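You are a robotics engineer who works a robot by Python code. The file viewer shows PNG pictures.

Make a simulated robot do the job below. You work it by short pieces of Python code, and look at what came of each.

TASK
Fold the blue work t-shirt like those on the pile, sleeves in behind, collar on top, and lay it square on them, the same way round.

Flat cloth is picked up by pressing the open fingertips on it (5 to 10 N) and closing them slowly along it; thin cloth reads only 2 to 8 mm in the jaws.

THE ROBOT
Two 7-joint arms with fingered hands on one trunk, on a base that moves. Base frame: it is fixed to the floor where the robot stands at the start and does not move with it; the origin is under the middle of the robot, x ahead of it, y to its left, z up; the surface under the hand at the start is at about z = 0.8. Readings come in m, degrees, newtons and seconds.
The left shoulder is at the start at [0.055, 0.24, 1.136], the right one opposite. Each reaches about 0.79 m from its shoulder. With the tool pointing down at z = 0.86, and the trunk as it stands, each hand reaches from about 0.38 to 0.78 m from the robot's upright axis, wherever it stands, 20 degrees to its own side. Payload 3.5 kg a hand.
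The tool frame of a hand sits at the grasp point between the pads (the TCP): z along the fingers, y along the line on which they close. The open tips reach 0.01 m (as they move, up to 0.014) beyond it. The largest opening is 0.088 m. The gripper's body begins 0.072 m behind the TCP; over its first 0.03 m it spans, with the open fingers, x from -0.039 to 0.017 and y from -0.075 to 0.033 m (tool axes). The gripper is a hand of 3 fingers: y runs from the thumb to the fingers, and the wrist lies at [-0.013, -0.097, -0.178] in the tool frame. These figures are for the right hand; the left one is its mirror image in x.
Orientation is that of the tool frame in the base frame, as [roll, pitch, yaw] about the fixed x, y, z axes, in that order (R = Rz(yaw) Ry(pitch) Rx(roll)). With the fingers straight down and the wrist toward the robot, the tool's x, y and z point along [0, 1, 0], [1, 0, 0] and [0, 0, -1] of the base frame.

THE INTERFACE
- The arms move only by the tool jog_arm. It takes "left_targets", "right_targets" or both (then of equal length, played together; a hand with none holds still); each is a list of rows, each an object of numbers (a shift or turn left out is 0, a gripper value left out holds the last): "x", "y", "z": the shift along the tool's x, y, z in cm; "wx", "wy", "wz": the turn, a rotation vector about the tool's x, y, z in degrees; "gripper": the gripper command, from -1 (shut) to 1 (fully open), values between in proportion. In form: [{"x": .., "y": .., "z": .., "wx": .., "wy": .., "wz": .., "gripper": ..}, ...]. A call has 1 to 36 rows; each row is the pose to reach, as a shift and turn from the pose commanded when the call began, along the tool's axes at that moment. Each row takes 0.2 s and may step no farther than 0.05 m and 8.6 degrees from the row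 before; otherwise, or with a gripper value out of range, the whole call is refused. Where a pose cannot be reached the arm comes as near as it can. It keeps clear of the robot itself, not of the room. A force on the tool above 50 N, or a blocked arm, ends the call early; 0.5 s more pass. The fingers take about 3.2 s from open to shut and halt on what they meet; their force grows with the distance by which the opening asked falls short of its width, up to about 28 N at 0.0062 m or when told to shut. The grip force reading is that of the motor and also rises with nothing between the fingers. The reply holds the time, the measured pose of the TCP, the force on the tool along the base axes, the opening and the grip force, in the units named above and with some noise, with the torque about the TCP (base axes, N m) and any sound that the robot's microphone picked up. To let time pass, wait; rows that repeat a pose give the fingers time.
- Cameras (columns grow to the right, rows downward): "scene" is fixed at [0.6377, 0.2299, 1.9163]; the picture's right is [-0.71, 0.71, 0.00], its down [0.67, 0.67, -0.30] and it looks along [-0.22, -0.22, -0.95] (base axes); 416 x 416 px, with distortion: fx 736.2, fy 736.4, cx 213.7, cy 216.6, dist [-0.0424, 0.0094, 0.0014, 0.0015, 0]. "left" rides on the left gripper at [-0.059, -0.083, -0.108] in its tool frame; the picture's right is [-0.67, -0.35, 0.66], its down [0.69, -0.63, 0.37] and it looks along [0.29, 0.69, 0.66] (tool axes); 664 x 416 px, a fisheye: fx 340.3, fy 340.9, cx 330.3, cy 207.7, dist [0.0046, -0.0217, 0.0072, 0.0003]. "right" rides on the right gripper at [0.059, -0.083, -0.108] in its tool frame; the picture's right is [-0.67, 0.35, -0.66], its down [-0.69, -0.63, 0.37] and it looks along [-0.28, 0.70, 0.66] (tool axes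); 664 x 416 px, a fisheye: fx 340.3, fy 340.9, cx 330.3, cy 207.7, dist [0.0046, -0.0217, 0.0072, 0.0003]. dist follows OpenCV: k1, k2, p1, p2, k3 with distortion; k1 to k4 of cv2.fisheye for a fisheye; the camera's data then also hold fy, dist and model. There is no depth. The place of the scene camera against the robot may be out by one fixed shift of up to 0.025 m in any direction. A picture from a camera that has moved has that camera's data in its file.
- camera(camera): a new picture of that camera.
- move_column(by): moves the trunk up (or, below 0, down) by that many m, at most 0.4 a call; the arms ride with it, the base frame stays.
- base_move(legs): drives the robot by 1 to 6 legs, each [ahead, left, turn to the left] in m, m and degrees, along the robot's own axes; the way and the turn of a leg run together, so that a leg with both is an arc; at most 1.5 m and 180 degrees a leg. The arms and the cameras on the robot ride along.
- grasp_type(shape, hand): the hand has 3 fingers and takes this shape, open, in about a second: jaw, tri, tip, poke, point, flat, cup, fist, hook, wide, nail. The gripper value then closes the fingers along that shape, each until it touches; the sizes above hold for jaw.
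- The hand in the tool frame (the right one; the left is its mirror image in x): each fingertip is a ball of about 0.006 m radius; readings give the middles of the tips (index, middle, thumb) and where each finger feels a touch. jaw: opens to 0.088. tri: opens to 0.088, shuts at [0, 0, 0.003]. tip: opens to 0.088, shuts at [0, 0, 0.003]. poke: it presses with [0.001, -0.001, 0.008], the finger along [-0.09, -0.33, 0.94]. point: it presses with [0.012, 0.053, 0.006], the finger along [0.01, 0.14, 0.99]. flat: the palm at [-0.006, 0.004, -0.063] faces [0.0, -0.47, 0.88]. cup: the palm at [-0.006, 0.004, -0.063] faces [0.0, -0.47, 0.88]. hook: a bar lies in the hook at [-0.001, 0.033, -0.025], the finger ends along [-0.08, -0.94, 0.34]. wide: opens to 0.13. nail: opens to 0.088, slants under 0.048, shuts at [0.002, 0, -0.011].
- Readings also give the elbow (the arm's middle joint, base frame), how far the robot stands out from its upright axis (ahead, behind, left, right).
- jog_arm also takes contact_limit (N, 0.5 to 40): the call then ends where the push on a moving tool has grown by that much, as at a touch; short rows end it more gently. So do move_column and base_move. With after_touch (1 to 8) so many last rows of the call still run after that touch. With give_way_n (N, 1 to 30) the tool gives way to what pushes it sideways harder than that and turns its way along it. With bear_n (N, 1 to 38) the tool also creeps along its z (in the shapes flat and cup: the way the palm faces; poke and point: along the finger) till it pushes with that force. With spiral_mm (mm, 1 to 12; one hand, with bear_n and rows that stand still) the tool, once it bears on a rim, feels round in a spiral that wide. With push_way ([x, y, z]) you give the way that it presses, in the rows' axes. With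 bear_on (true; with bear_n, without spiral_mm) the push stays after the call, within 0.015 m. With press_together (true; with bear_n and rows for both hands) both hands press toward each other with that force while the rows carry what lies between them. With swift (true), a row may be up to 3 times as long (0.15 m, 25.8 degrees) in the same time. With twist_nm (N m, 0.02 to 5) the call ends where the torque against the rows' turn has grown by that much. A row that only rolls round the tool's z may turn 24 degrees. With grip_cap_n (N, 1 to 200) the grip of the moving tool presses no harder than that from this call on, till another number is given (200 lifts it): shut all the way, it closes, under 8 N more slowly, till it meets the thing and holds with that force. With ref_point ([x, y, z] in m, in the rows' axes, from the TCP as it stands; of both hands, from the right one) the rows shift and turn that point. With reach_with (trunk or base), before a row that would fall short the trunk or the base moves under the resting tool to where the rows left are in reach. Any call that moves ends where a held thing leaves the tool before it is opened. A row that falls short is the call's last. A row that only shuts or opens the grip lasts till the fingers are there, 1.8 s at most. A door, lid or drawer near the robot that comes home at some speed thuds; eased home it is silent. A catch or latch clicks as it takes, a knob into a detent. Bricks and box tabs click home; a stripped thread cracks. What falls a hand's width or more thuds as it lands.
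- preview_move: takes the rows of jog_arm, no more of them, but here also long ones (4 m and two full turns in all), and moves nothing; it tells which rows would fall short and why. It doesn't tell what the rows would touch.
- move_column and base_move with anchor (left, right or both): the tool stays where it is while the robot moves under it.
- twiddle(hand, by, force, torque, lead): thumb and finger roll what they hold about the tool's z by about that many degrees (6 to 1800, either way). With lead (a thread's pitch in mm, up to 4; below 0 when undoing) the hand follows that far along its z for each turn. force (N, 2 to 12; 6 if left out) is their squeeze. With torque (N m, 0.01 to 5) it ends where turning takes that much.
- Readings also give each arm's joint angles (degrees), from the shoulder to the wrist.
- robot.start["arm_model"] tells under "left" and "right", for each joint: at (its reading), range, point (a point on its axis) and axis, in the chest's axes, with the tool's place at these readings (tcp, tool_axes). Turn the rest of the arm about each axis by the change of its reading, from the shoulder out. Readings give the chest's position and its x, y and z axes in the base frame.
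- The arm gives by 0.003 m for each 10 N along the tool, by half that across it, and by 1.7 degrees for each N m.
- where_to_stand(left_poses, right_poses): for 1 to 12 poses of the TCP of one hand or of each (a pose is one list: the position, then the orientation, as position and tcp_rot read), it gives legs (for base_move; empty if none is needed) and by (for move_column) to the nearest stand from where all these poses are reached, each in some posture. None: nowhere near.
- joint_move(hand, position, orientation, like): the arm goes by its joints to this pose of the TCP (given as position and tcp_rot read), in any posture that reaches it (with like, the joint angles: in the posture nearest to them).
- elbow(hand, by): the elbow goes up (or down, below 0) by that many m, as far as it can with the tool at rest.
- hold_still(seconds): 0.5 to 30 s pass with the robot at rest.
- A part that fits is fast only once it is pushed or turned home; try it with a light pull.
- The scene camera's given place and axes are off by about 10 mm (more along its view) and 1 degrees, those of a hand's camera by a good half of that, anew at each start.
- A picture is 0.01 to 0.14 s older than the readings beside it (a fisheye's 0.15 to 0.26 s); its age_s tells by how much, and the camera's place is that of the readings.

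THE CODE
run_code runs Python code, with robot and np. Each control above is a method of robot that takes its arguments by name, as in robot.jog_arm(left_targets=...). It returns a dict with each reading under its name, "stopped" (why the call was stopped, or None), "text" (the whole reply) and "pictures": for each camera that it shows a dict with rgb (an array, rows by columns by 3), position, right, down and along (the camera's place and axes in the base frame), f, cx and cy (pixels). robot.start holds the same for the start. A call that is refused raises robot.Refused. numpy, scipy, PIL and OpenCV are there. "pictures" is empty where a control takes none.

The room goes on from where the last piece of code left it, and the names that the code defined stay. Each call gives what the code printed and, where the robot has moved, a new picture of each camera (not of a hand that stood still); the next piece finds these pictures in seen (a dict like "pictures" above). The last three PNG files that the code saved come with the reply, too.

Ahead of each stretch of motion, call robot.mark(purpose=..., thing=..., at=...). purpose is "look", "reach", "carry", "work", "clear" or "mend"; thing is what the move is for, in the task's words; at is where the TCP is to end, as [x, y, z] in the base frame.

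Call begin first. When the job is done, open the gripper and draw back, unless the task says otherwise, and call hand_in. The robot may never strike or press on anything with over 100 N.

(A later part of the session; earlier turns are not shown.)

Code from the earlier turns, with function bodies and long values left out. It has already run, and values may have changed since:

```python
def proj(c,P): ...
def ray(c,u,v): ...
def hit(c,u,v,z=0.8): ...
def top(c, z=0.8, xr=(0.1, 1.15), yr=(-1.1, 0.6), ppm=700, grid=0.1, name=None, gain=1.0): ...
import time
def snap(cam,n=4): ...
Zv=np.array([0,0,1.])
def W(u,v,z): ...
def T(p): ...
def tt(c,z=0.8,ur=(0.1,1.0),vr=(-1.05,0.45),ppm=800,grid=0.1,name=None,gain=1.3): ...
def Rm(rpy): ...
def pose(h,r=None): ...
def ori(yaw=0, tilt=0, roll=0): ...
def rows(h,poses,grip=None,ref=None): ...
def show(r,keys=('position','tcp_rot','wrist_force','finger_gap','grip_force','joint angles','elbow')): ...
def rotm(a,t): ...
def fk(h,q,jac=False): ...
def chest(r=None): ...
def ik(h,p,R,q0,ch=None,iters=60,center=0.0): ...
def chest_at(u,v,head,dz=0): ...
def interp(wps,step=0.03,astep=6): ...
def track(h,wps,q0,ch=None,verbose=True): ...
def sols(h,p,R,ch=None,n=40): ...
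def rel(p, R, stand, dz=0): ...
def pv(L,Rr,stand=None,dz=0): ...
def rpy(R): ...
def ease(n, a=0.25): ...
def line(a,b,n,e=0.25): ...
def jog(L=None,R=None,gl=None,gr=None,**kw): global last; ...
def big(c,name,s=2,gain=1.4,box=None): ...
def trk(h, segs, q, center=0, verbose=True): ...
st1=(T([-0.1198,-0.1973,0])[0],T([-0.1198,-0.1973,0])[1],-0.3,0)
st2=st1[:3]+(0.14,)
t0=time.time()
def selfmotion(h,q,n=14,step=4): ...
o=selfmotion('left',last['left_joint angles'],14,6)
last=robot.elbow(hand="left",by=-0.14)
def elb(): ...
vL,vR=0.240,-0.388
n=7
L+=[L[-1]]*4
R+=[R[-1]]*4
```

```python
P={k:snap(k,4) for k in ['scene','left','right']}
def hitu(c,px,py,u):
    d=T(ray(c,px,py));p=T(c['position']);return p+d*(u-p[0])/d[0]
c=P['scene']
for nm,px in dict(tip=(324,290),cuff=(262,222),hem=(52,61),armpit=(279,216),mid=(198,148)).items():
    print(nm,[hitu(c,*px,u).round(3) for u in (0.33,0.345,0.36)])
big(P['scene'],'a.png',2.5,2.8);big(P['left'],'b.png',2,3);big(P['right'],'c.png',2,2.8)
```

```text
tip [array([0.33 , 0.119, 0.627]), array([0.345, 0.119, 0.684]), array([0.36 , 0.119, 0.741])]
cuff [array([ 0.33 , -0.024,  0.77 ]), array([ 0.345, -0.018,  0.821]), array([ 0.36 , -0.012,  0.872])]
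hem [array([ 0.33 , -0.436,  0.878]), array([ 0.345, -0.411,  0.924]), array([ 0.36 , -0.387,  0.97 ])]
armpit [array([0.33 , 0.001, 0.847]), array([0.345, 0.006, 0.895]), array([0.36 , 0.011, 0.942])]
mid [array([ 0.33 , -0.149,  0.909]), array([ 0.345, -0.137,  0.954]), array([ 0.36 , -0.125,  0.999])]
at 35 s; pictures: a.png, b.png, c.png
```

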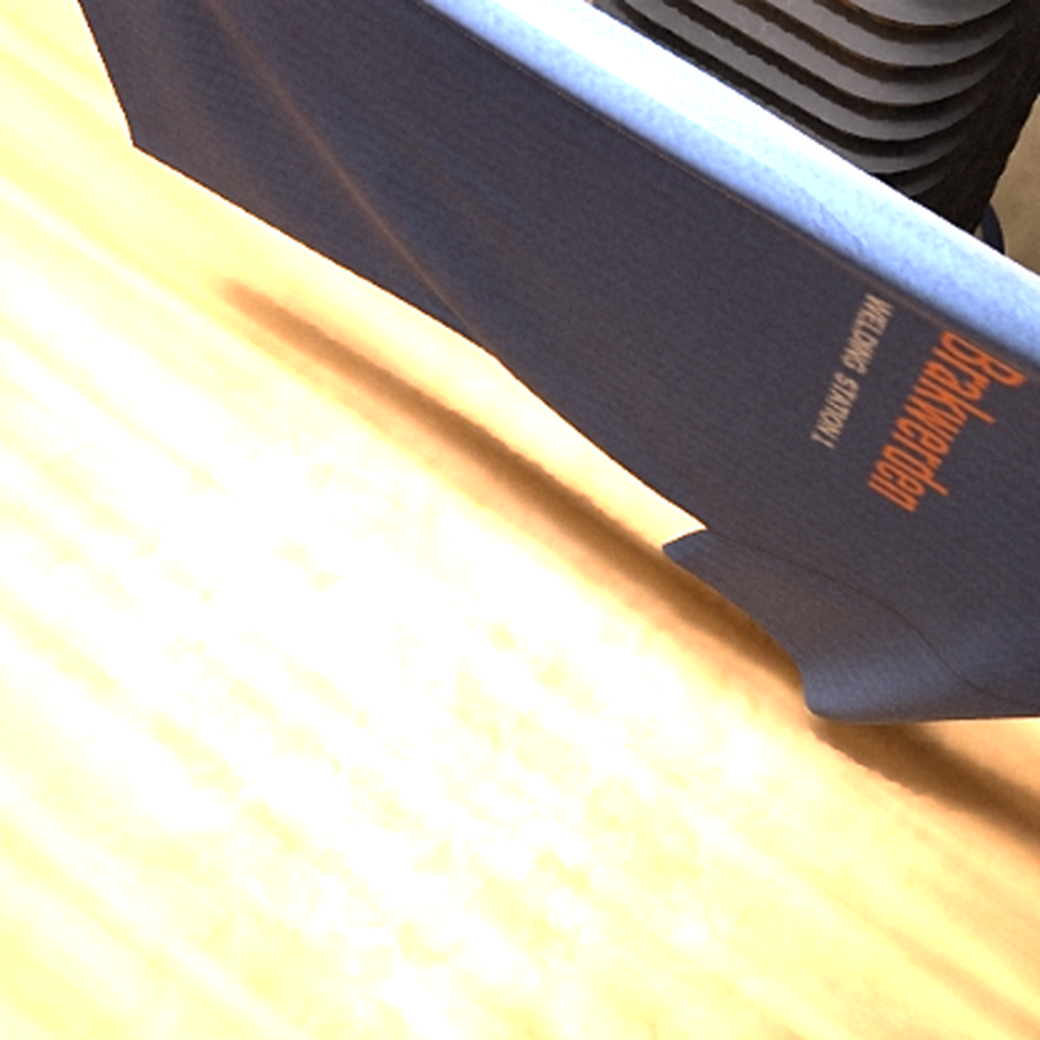

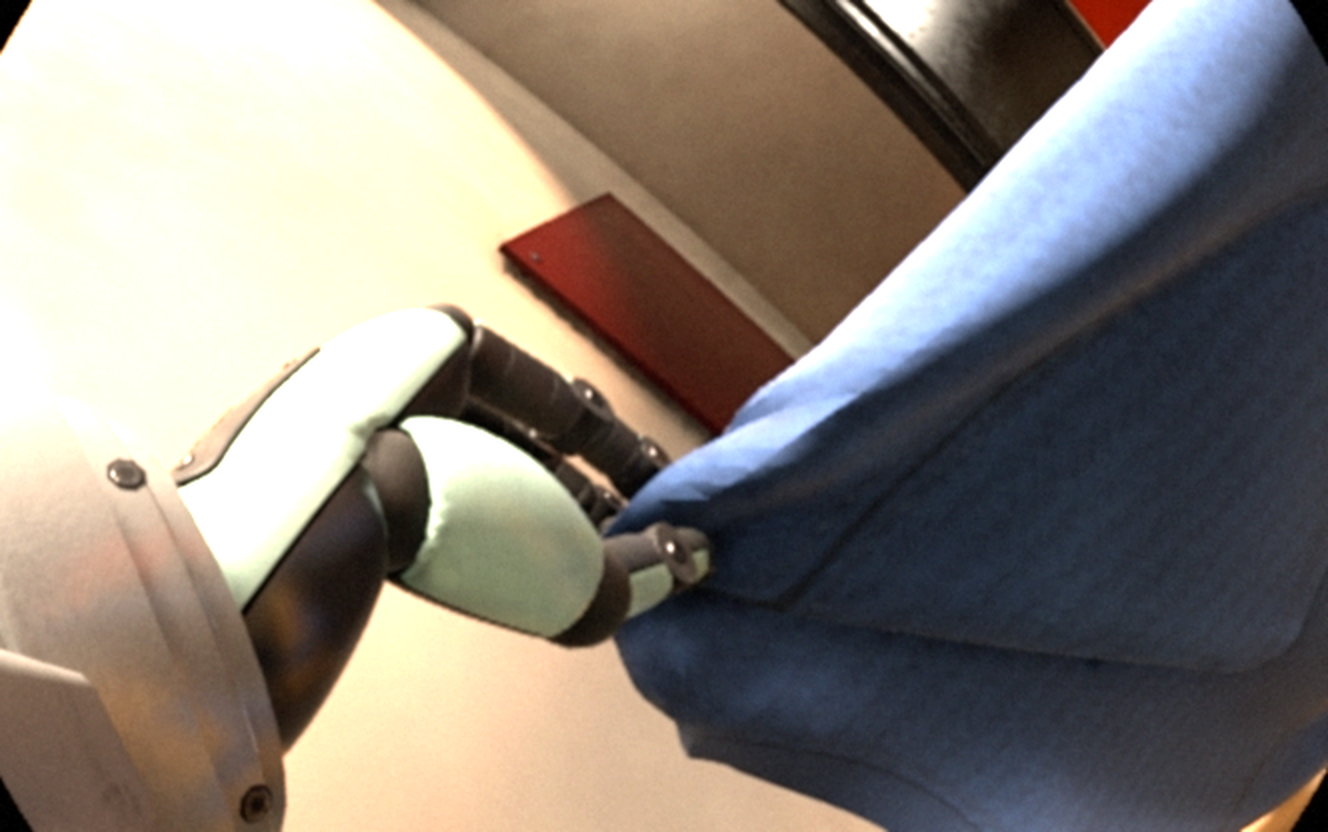

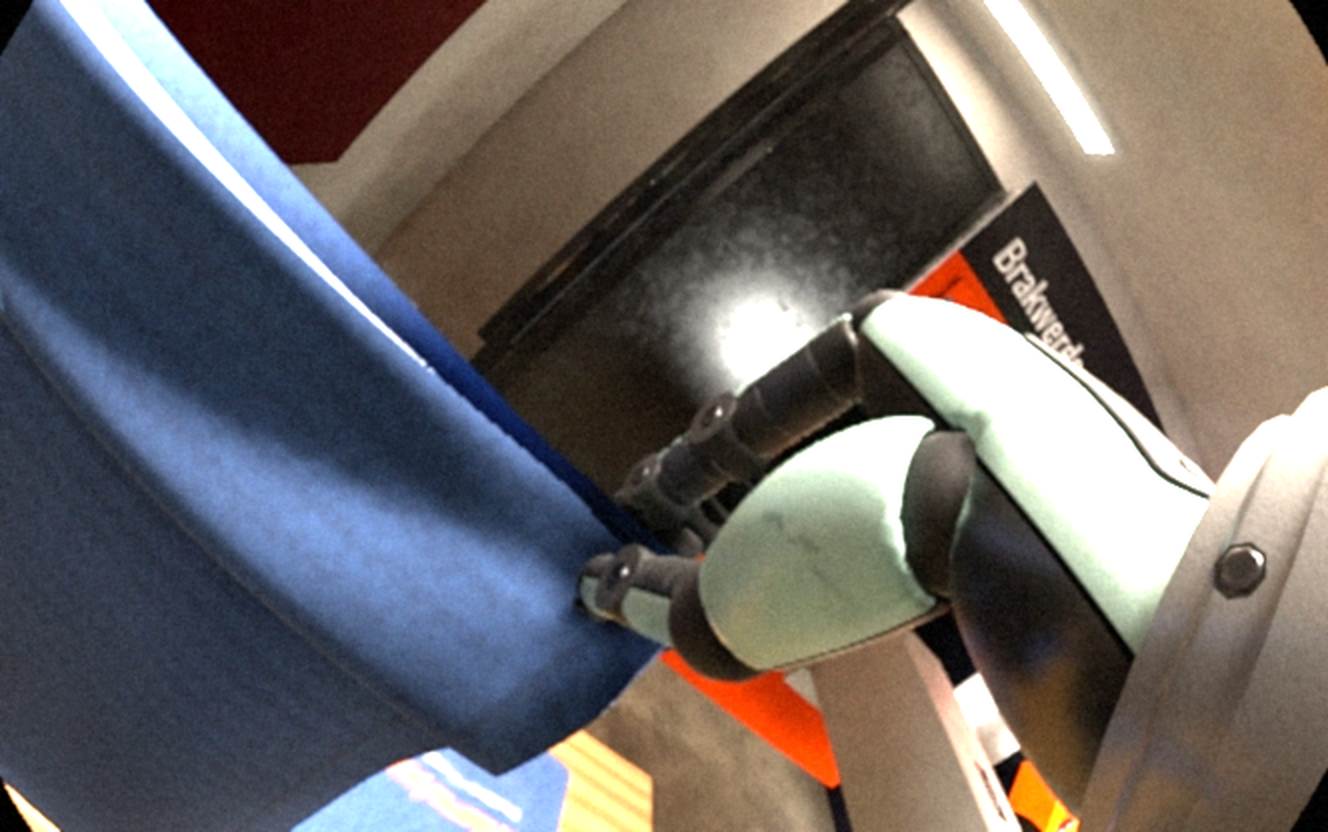

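```python
robot.mark(purpose="work",thing="fold the far sleeve of the blue work t-shirt in behind",at=W(0.565,vL,1.075).tolist())
path=[(0.326,1.335),(0.31,1.335),(0.296,1.333),(0.29,1.33),(0.308,1.322),(0.342,1.305),(0.378,1.285),(0.408,1.266),(0.43,1.25),(0.44,1.24)]
L=[(W(u,vL,z),ori(0,30)) for u,z in path];R=[(W(u,vR,z),ori(0,30)) for u,z in path]
print(pv(L+[(W(0.57,vL,1.075),ori(0,28))],R+[(W(0.57,vR,1.075),ori(0,28))]))
jog(L,R);elb()
P={k:snap(k,3) for k in ['scene','left','right']}
big(P['scene'],'a.png',2.5,2.4);big(P['left'],'b.png',1.5,3)
```

```text
every row is in reach
t 37.6 stopped None
left uvz [0.4412 0.2394 1.2397] {'tcp_rot': [150.3, -0.2, 99.9], 'wrist_force': [-0.6, -2.8, -0.3], 'finger_gap': 0.0042, 'grip_force': 28.8, 'joint angles': [44.6, 28.8, 27.7, 97.0, 57.0, -99.4, 19.9], 'elbow': [0.066, 0.203, 1.122]} Fuv [-1.1 -2.7 -0.3]
right uvz [ 0.4404 -0.3881  1.2405] {'tcp_rot': [150.1, -0.1, 100.2], 'wrist_force': [0.0, 3.4, -1.0], 'finger_gap': 0.0, 'grip_force': 28.4, 'joint angles': [61.4, 57.8, -38.4, 109.3, 55.3, -85.3, 82.1], 'elbow': [0.206, -0.589, 1.249]} Fuv [ 0.6  3.3 -1. ]
wall 42.9
left joints allow a turn about the tool's z of: [120.0, -160.0]
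right joints allow a turn about the tool's z of: [120.0, -280.0]
stops so far: 1
left elbow [0.1   0.188 1.122] out [0.62, 0.25, 0.48, 0.51] mean []
at 38 s; pictures: scene, right, left, a.png, b.png
```

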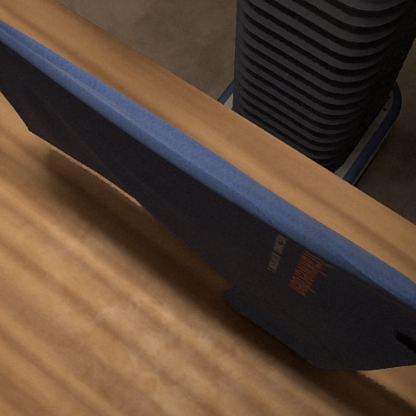

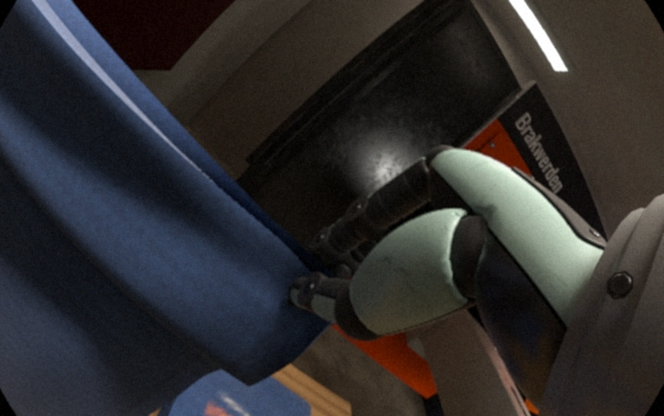

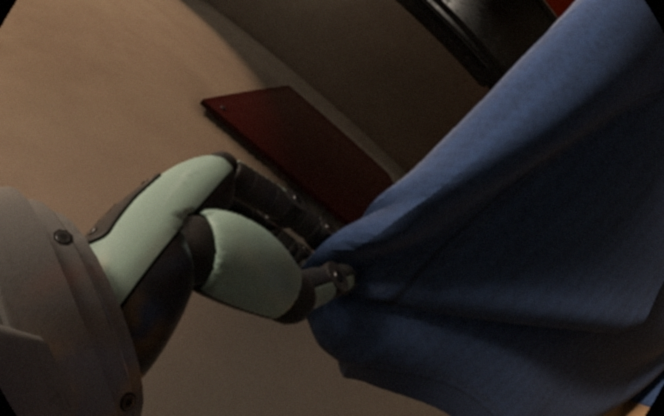

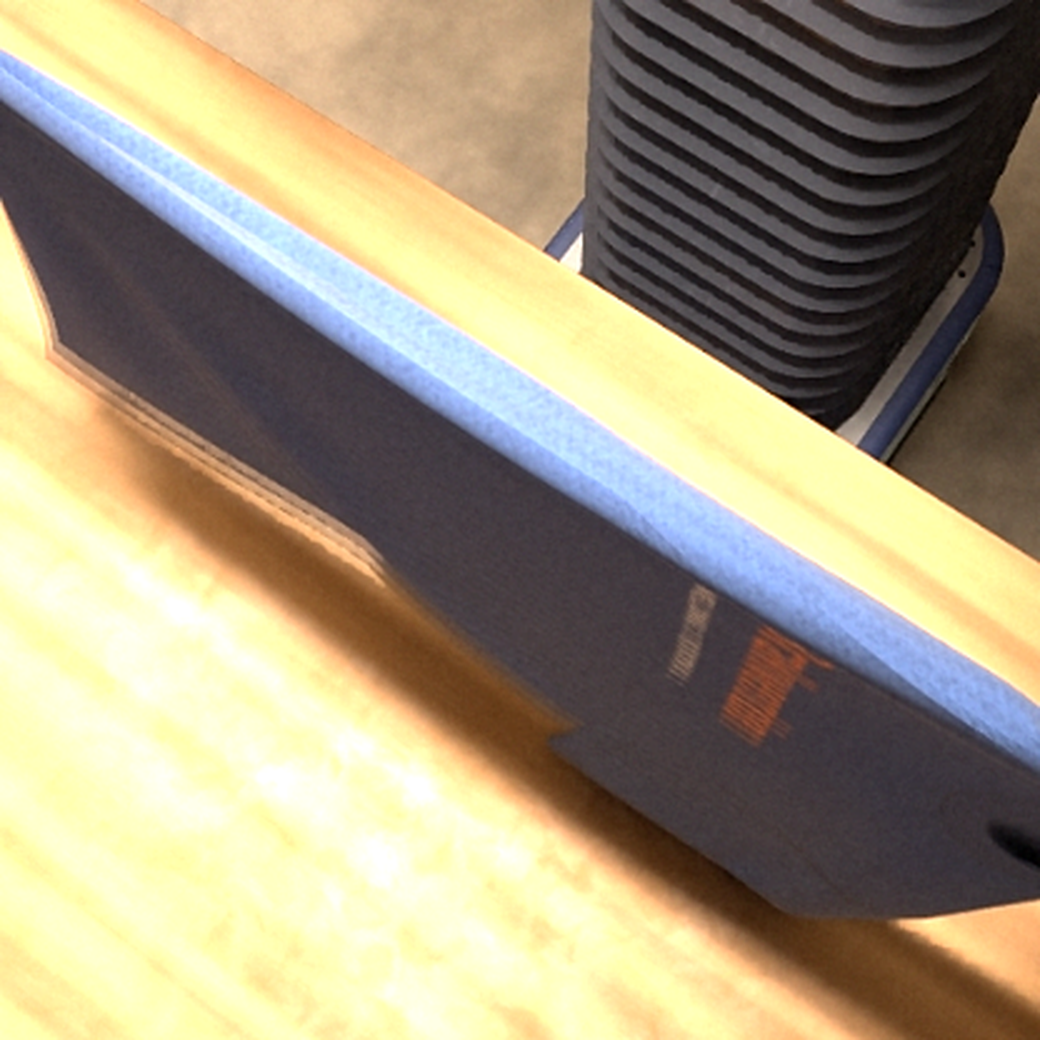

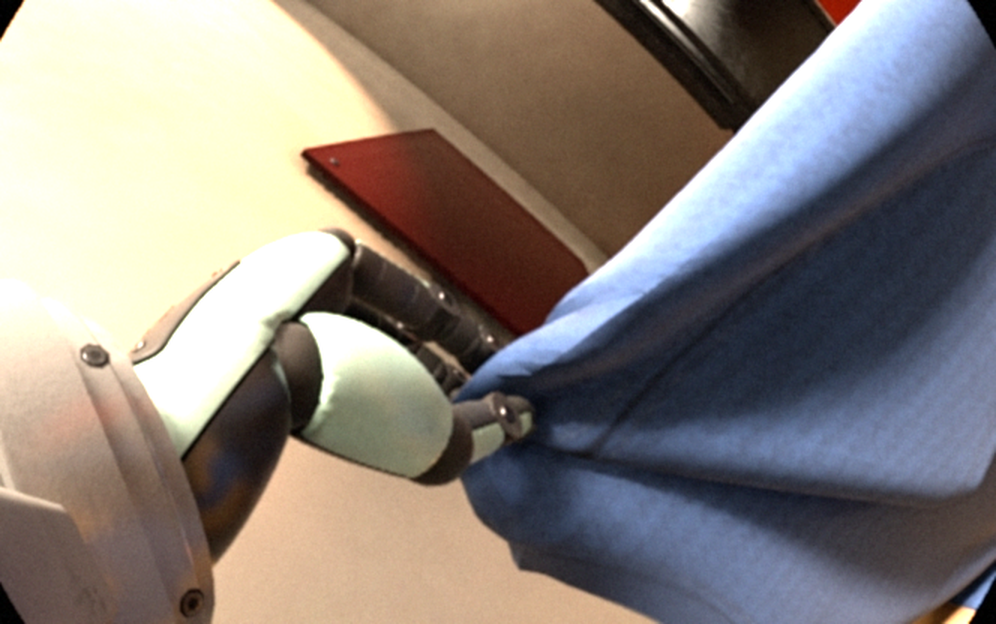

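```python
path=[(0.447,1.229,30),(0.461,1.21,30),(0.479,1.189,31),(0.502,1.168,32),(0.527,1.147,33),(0.551,1.126,34),(0.572,1.107,35),(0.587,1.093,35),(0.596,1.084,35),(0.60,1.08,35)]
L=[(W(u,vL,z),ori(0,t)) for u,z,t in path];R=[(W(u,vR,z),ori(0,t)) for u,z,t in path]
s=pv(L+[(W(0.46,vL,0.94),ori(0,28)),(W(0.335,vL,0.83),ori(0,22))],R+[(W(0.46,vR,0.94),ori(0,28)),(W(0.335,vR,0.83),ori(0,22))]);print(s)
if 'every row' in s:
    jog(L,R);elb()
    P={k:snap(k,3) for k in ['scene','left','right']}
    tt(P['scene'],ur=(0.1,0.85),vr=(-0.65,0.4),ppm=1200,grid=0.05,name='a.png',gain=1.8);big(P['left'],'b.png',1.5,2.5);big(P['right'],'c.png',1.5,2.5)
```

```text
every row is in reach
t 42.7 stopped None
left uvz [0.601  0.2396 1.0802] {'tcp_rot': [144.8, 0.2, 100.0], 'wrist_force': [-0.3, -3.2, -0.8], 'finger_gap': 0.0042, 'grip_force': 28.1, 'joint angles': [56.7, 27.7, 18.6, 35.6, 51.3, -34.3, -28.4], 'elbow': [0.111, 0.185, 1.17]} Fuv [-0.9 -3.1 -0.8]
right uvz [ 0.6015 -0.3883  1.0805] {'tcp_rot': [145.1, 0.0, 100.0], 'wrist_force': [-0.6, 3.1, -2.4], 'finger_gap': 0.0, 'grip_force': 27.8, 'joint angles': [62.5, 32.9, -48.2, 54.8, 18.1, -36.6, 68.7], 'elbow': [0.235, -0.474, 1.189]} Fuv [-0.1  3.2 -2.4]
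wall 39.5
left joints allow a turn about the tool's z of: [0.0, -70.0]
right joints allow a turn about the tool's z of: [60.0, -20.0]
stops so far: 1
left elbow [0.141 0.163 1.17 ] out [0.78, 0.25, 0.49, 0.41] mean []
at 43 s; pictures: scene, right, left, a.png, b.png, c.png
```

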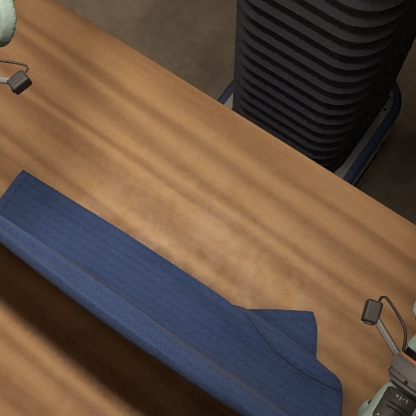

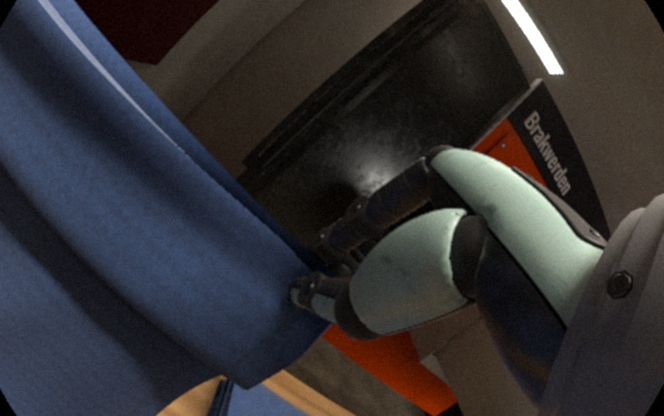

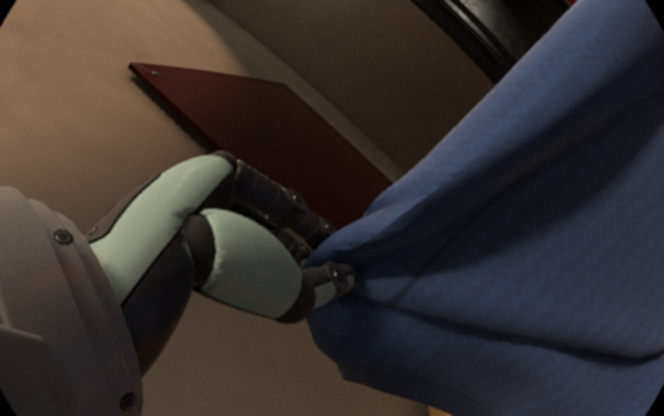

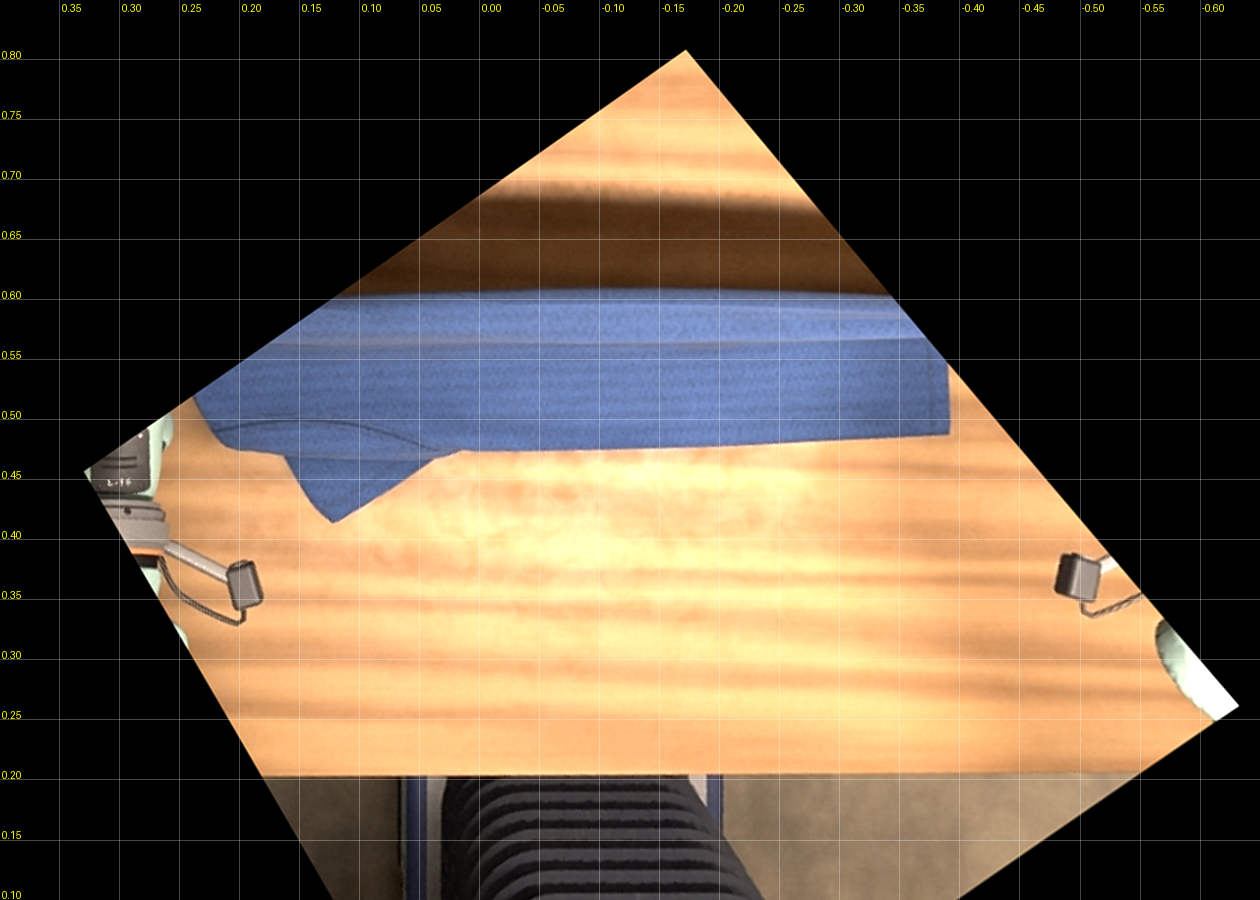

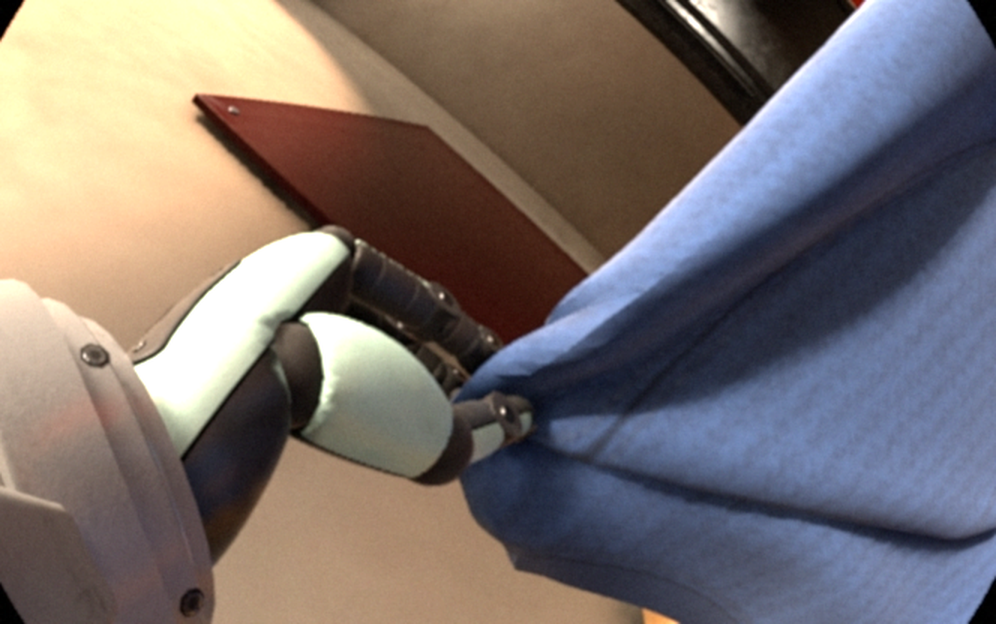

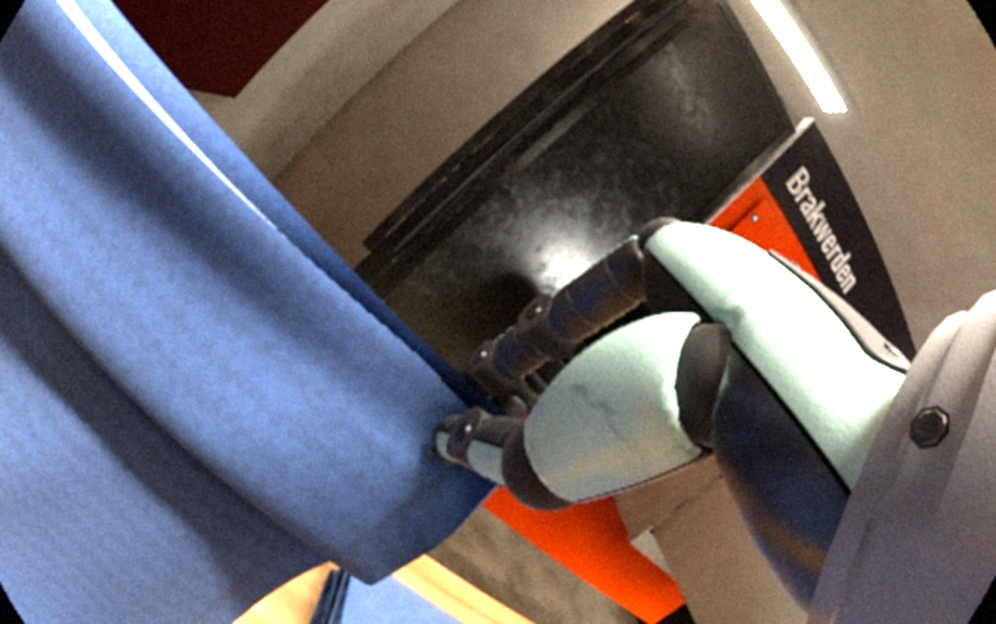

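```python
robot.mark(purpose="work",thing="lay the front of the blue work t-shirt over its sleeves",at=W(0.312,vL,0.828).tolist())
path=[(0.594,1.079,35),(0.58,1.075,35),(0.56,1.066,35),(0.538,1.047,34),(0.514,1.022,33),(0.488,0.996,32),(0.462,0.97,31),(0.438,0.946,30),(0.418,0.926,30),(0.405,0.913,30),(0.40,0.908,30)]
L=[(W(u,vL,z),ori(0,t)) for u,z,t in path];R=[(W(u,vR,z),ori(0,t)) for u,z,t in path]
s=pv(L+[(W(0.312,vL,0.83),ori(0,24))],R+[(W(0.312,vR,0.83),ori(0,24))]);print(s)
if 'every row' in s:
    jog(L,R);elb()
    P={k:snap(k,3) for k in ['scene','left','right']}
    tt(P['scene'],ur=(0.1,0.85),vr=(-0.65,0.4),ppm=1200,grid=0.05,name='a.png',gain=1.8);big(P['left'],'b.png',1.5,2.5);big(P['right'],'c.png',1.5,2.5)
```

```text
every row is in reach
t 45.9 stopped None
left uvz [0.4002 0.2401 0.9082] {'tcp_rot': [149.9, -0.3, 99.9], 'wrist_force': [0.9, -2.2, -0.8], 'finger_gap': 0.0037, 'grip_force': 27.4, 'joint angles': [12.4, 16.2, 21.1, 81.6, 52.5, -40.7, -23.0], 'elbow': [-0.071, 0.145, 1.007]} Fuv [ 0.5 -2.3 -0.8]
right uvz [ 0.4004 -0.3878  0.9069] {'tcp_rot': [149.4, -0.2, 100.1], 'wrist_force': [0.0, 1.2, -0.9], 'finger_gap': 0.0, 'grip_force': 28.3, 'joint angles': [24.8, 38.6, -44.9, 93.0, -7.2, -51.0, 89.3], 'elbow': [0.104, -0.568, 1.066]} Fuv [ 0.2  1.2 -0.9]
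wall 50.7
left joints allow a turn about the tool's z of: [360.0, -40.0]
right joints allow a turn about the tool's z of: [100.0, -310.0]
stops so far: 1
left elbow [-0.045  0.155  1.007] out [0.58, 0.25, 0.48, 0.48] mean []
at 46 s; pictures: scene, right, left, a.png, b.png, c.png
```

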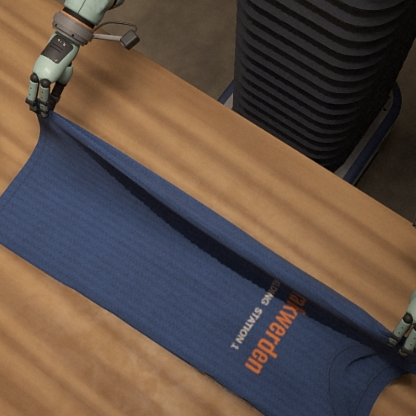

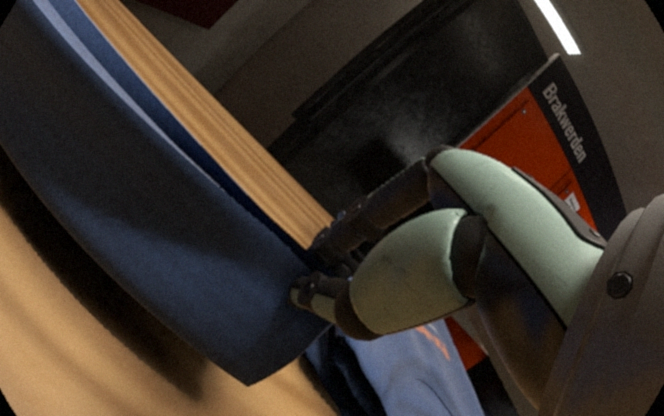

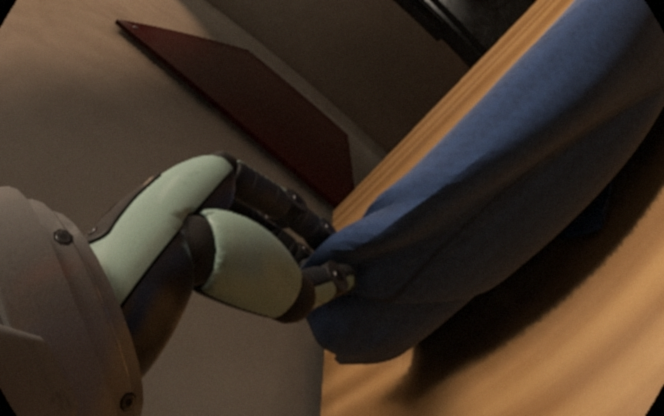

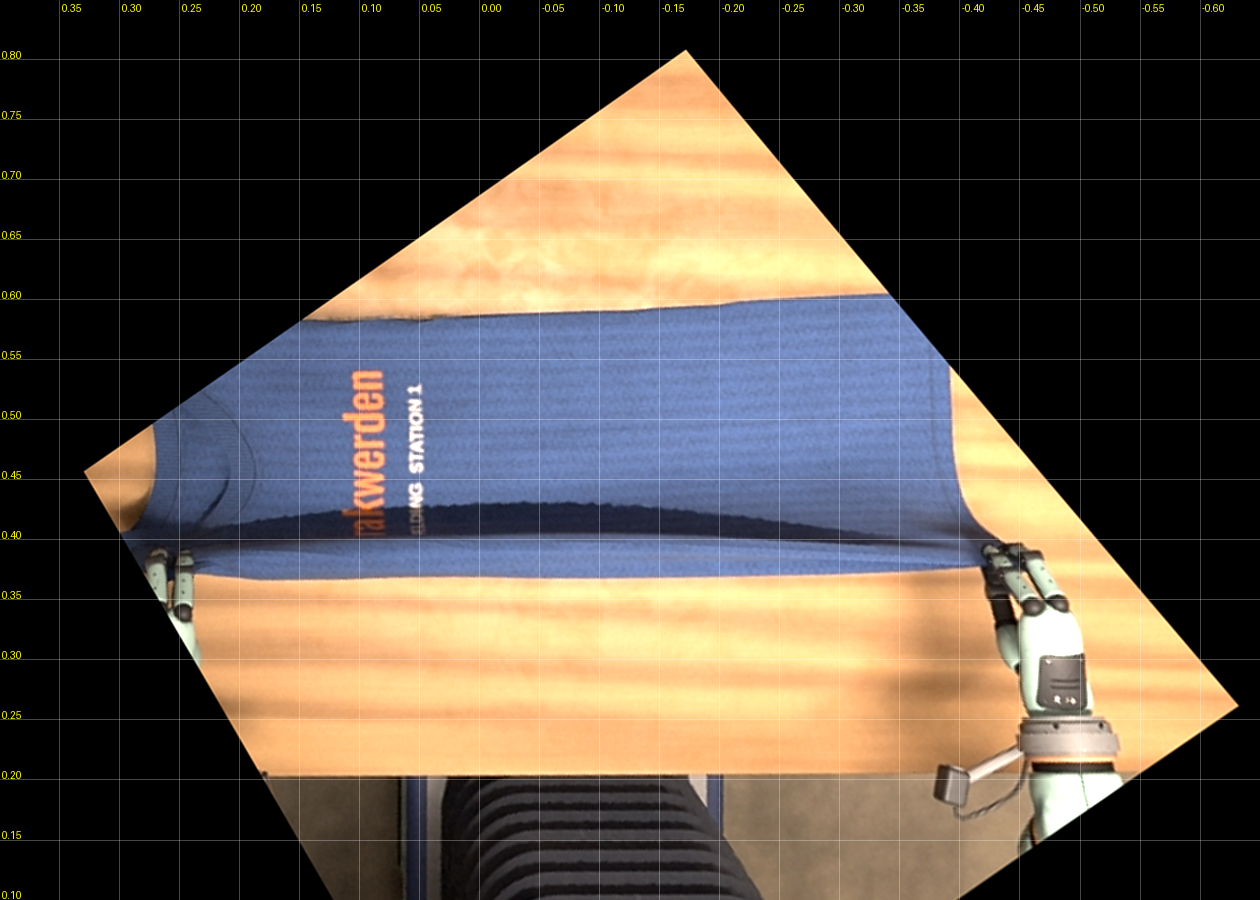

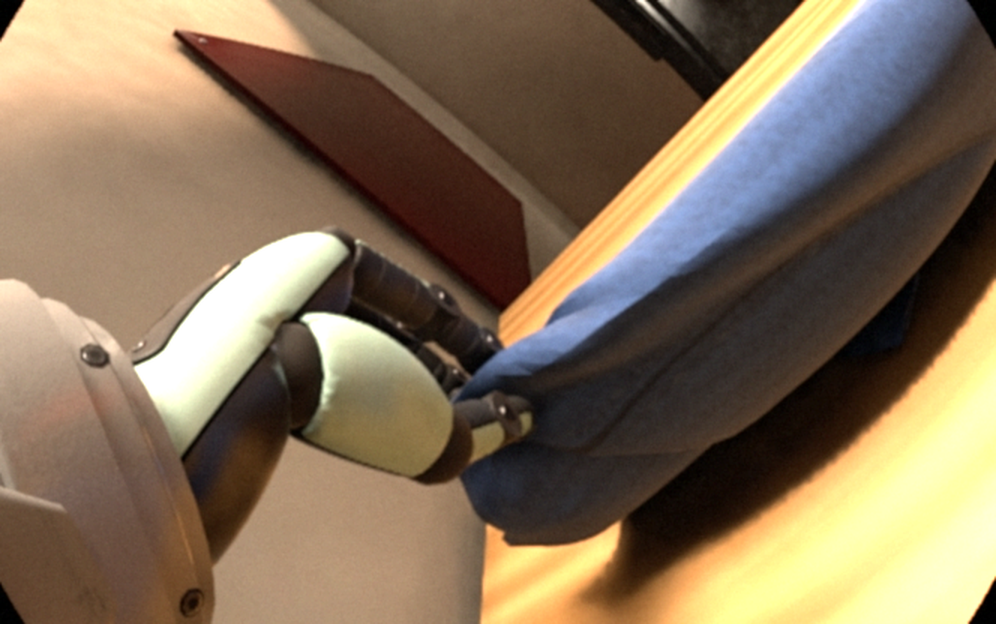

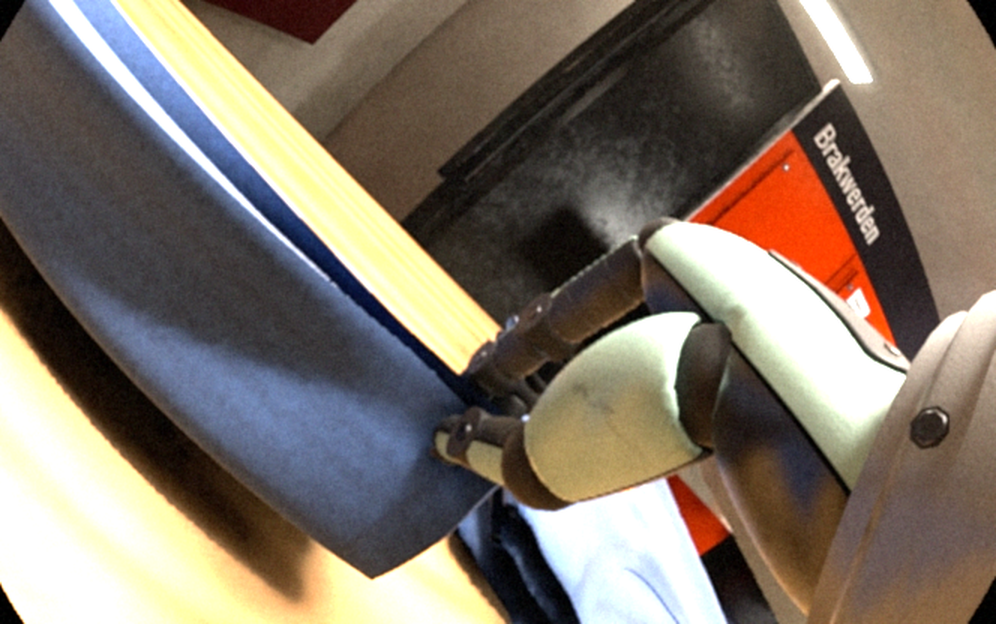

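```python
c=P['right'];p=np.array(c['position']);tcp=np.array(last['right_position'])
d=ray(c,247.5,385)
for s in np.arange(0.13,0.21,0.01):
    X=p+d*s;print(round(s,2),T(X).round(3),round(np.linalg.norm(X-tcp),3))
for px in [(200,355),(150,315),(100,275),(50,215),(0,140)]:
    print(px,[T(hit(c,*px,z)).round(3) for z in (0.80,0.815,0.83)])
print('shadow corner',T(hit(c,200,398,0.8)).round(3))
```

```text
0.13 [ 0.354 -0.383  0.872] 0.058
0.14 [ 0.361 -0.388  0.865] 0.058
0.15 [ 0.367 -0.392  0.858] 0.059
0.16 [ 0.373 -0.396  0.852] 0.062
0.17 [ 0.379 -0.4    0.845] 0.067
0.18 [ 0.385 -0.404  0.838] 0.072
0.19 [ 0.391 -0.408  0.832] 0.079
0.2 [ 0.398 -0.413  0.825] 0.086
(200, 355) [array([ 0.419, -0.39 ,  0.8  ]), array([ 0.405, -0.384,  0.815]), array([ 0.392, -0.378,  0.83 ])]
(150, 315) [array([ 0.42, -0.35,  0.8 ]), array([ 0.406, -0.348,  0.815]), array([ 0.392, -0.346,  0.83 ])]
(100, 275) [array([ 0.416, -0.312,  0.8  ]), array([ 0.403, -0.313,  0.815]), array([ 0.39 , -0.315,  0.83 ])]
(50, 215) [array([ 0.42 , -0.263,  0.8  ]), array([ 0.407, -0.269,  0.815]), array([ 0.393, -0.276,  0.83 ])]
(0, 140) [array([ 0.426, -0.196,  0.8  ]), array([ 0.411, -0.209,  0.815]), array([ 0.397, -0.221,  0.83 ])]
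shadow corner [ 0.39  -0.398  0.8  ]
at 46 s; pictures: none, as the robot has not moved
```

```python
path=[(0.40,0.898,30),(0.397,0.882,30),(0.388,0.869,30),(0.372,0.86,29),(0.356,0.85,28),(0.344,0.84,27),(0.336,0.832,26),(0.333,0.829,25)]
vs=np.linspace(0,0.006,len(path))
L=[(W(u,vL-0.5*d,z),ori(0,t)) for (u,z,t),d in zip(path,vs)];R=[(W(u,vR+0.5*d,z),ori(0,t)) for (u,z,t),d in zip(path,vs)]
s=pv(L,R);print(s)
if 'every row' in s:
    jog(L,R);elb()
    P={k:snap(k,3) for k in ['scene','left','right']}
    tt(P['scene'],ur=(0.1,0.85),vr=(-0.65,0.4),ppm=1200,grid=0.05,name='a.png',gain=1.8);big(P['left'],'b.png',1.5,2.5);big(P['right'],'c.png',1.5,2.2)
```

```text
every row is in reach
t 48.3 stopped None
left uvz [0.3321 0.2368 0.8298] {'tcp_rot': [154.8, 0.4, 100.1], 'wrist_force': [0.7, -3.0, -0.1], 'finger_gap': 0.0037, 'grip_force': 27.8, 'joint angles': [2.4, 15.6, 17.5, 80.9, 57.3, -34.6, -29.5], 'elbow': [-0.125, 0.135, 0.996]} Fuv [ 0.2 -3.1 -0.1]
right uvz [ 0.3319 -0.386   0.8294] {'tcp_rot': [155.2, 0.3, 99.8], 'wrist_force': [-0.6, 1.8, -2.1], 'finger_gap': 0.0, 'grip_force': 27.8, 'joint angles': [16.2, 36.9, -48.1, 92.6, -14.1, -50.8, 93.6], 'elbow': [0.061, -0.572, 1.044]} Fuv [-0.3  1.9 -2.1]
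wall 38.3
left joints allow a turn about the tool's z of: [360.0, -30.0]
right joints allow a turn about the tool's z of: [80.0, -310.0]
stops so far: 1
left elbow [-0.1    0.155  0.996] out [0.51, 0.25, 0.48, 0.48] mean []
at 49 s; pictures: scene, right, left, a.png, b.png, c.png
```

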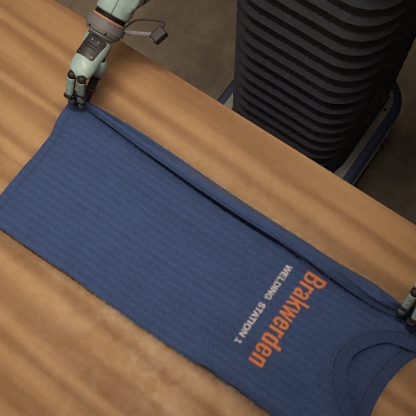

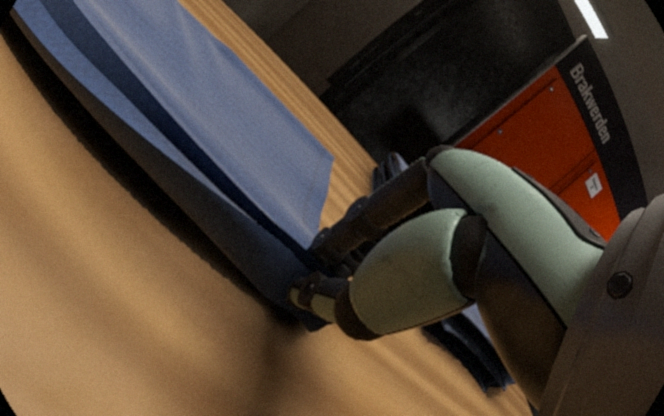

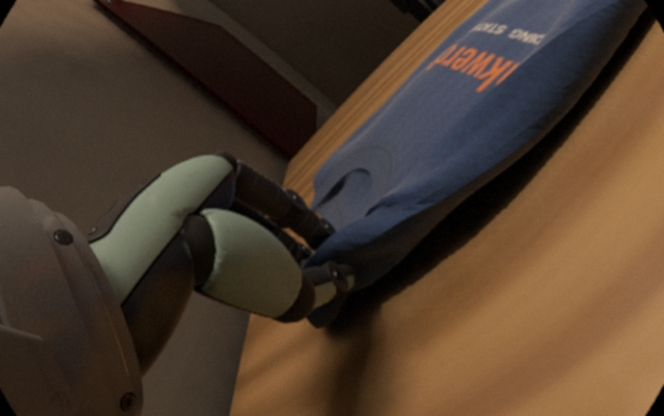

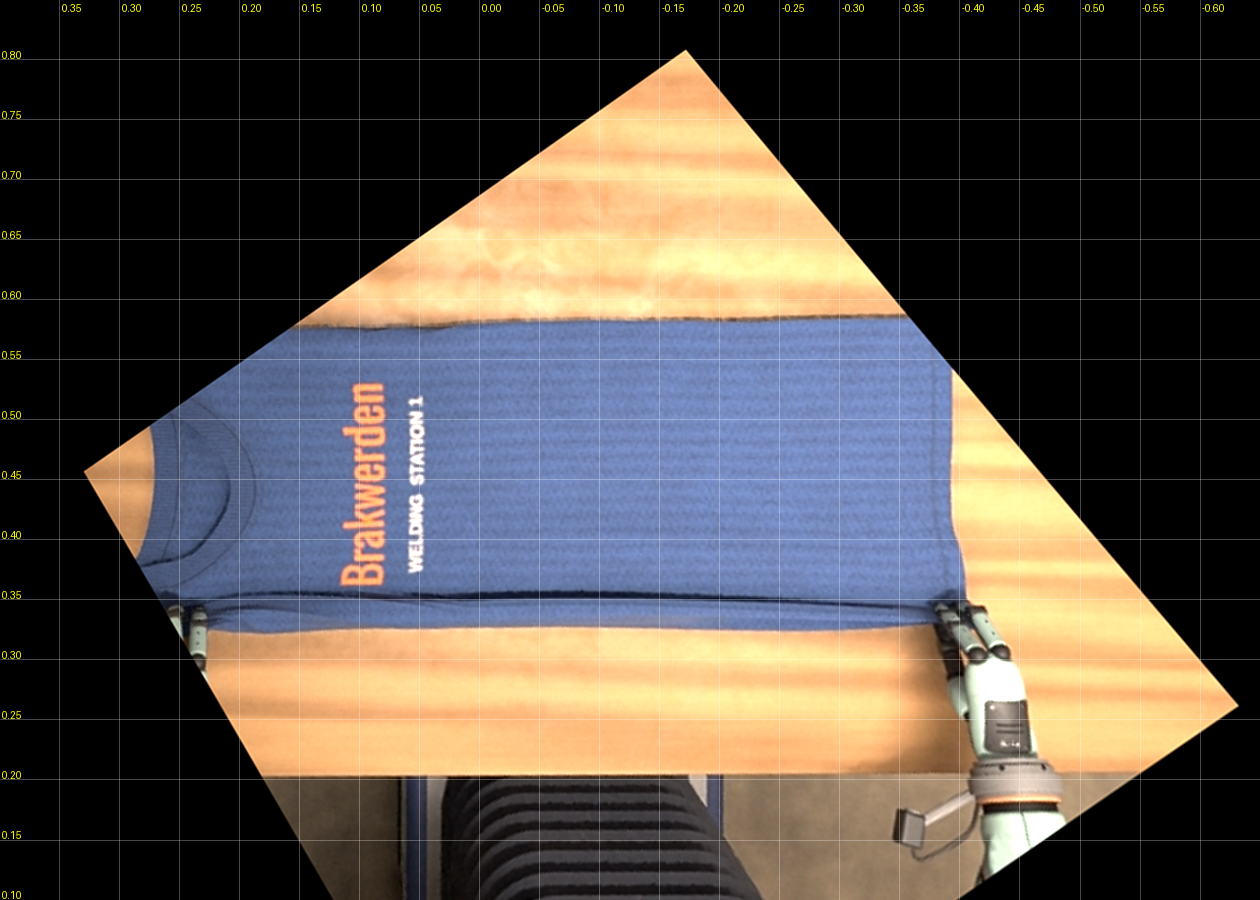

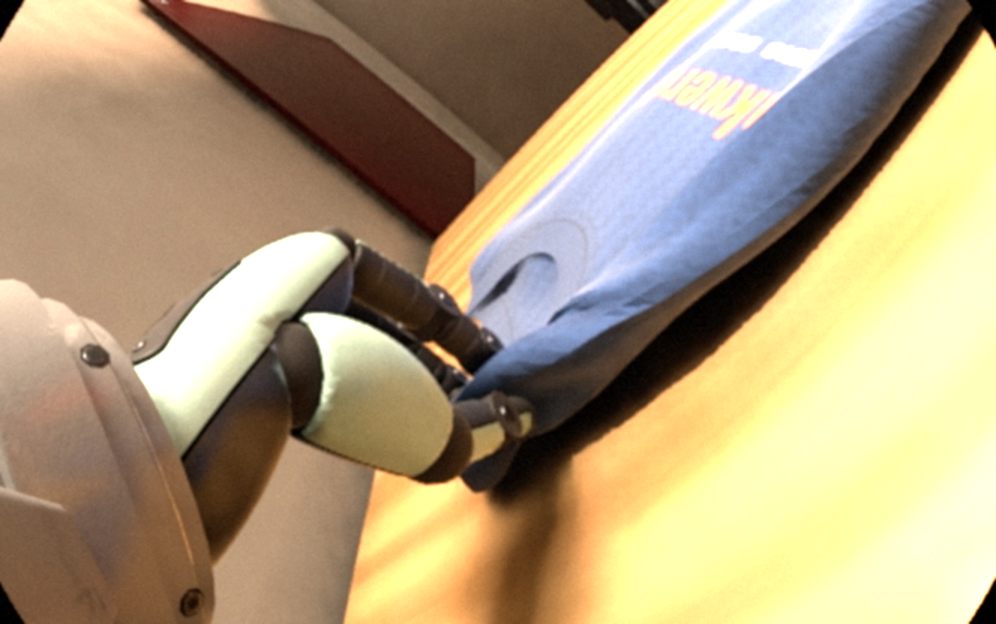

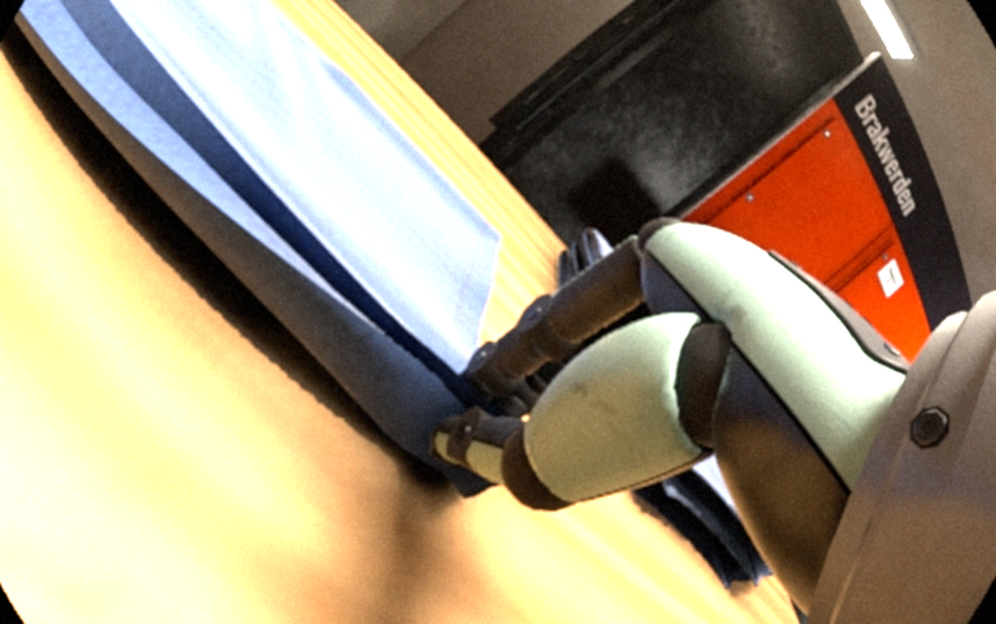

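```python
robot.mark(purpose="clear",thing="blue work t-shirt",at=W(0.26,vL,0.90).tolist())
path=[(0.332,0.830,25,-0.5),(0.332,0.831,25,-0.15),(0.322,0.831,25,-0.15),(0.305,0.831,25,-0.15),(0.288,0.834,24,-0.15),(0.274,0.845,22,-0.1),(0.266,0.865,19,0.0),(0.265,0.89,16,0.1),(0.268,0.91,13,0.2),(0.27,0.92,12,0.3)]
L=[(W(u,0.236,z),ori(0,t)) for u,z,t,g in path];R=[(W(u,-0.385,z),ori(0,t)) for u,z,t,g in path];g=[a[3] for a in path]
s=pv(L,R);print(s)
if 'every row' in s:
    jog(L,R,g,g);elb()
    P={k:snap(k,3) for k in ['scene','left','right']}
    tt(P['scene'],ur=(0.1,0.85),vr=(-0.65,0.4),ppm=1200,grid=0.05,name='a.png',gain=1.8);big(P['left'],'b.png',1.5,2.2);big(P['right'],'c.png',1.5,1.8)
```

```text
every row is in reach
t 52.5 stopped None
left uvz [0.2716 0.2355 0.9191] {'tcp_rot': [168.3, -0.3, 100.1], 'wrist_force': [-0.6, -0.5, -1.8], 'finger_gap': 0.055, 'grip_force': 0.1, 'joint angles': [-1.7, 16.5, 22.6, 108.8, 52.1, -75.7, 4.5], 'elbow': [-0.15, 0.138, 0.997]} Fuv [-0.7 -0.4 -1.8]
right uvz [ 0.2713 -0.3857  0.9194] {'tcp_rot': [168.1, -0.3, 100.1], 'wrist_force': [-0.4, 0.2, -1.3], 'finger_gap': 0.0544, 'grip_force': 0.0, 'joint angles': [15.0, 46.9, -41.3, 120.4, 24.1, -78.1, 83.4], 'elbow': [0.061, -0.617, 1.076]} Fuv [-0.4  0.3 -1.3]
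wall 34.4
left joints allow a turn about the tool's z of: [260.0, -50.0]
right joints allow a turn about the tool's z of: [80.0, -60.0]
stops so far: 1
left elbow [-0.124  0.162  0.997] out [0.48, 0.25, 0.48, 0.52] mean []
at 53 s; pictures: scene, right, left, a.png, b.png, c.png
```

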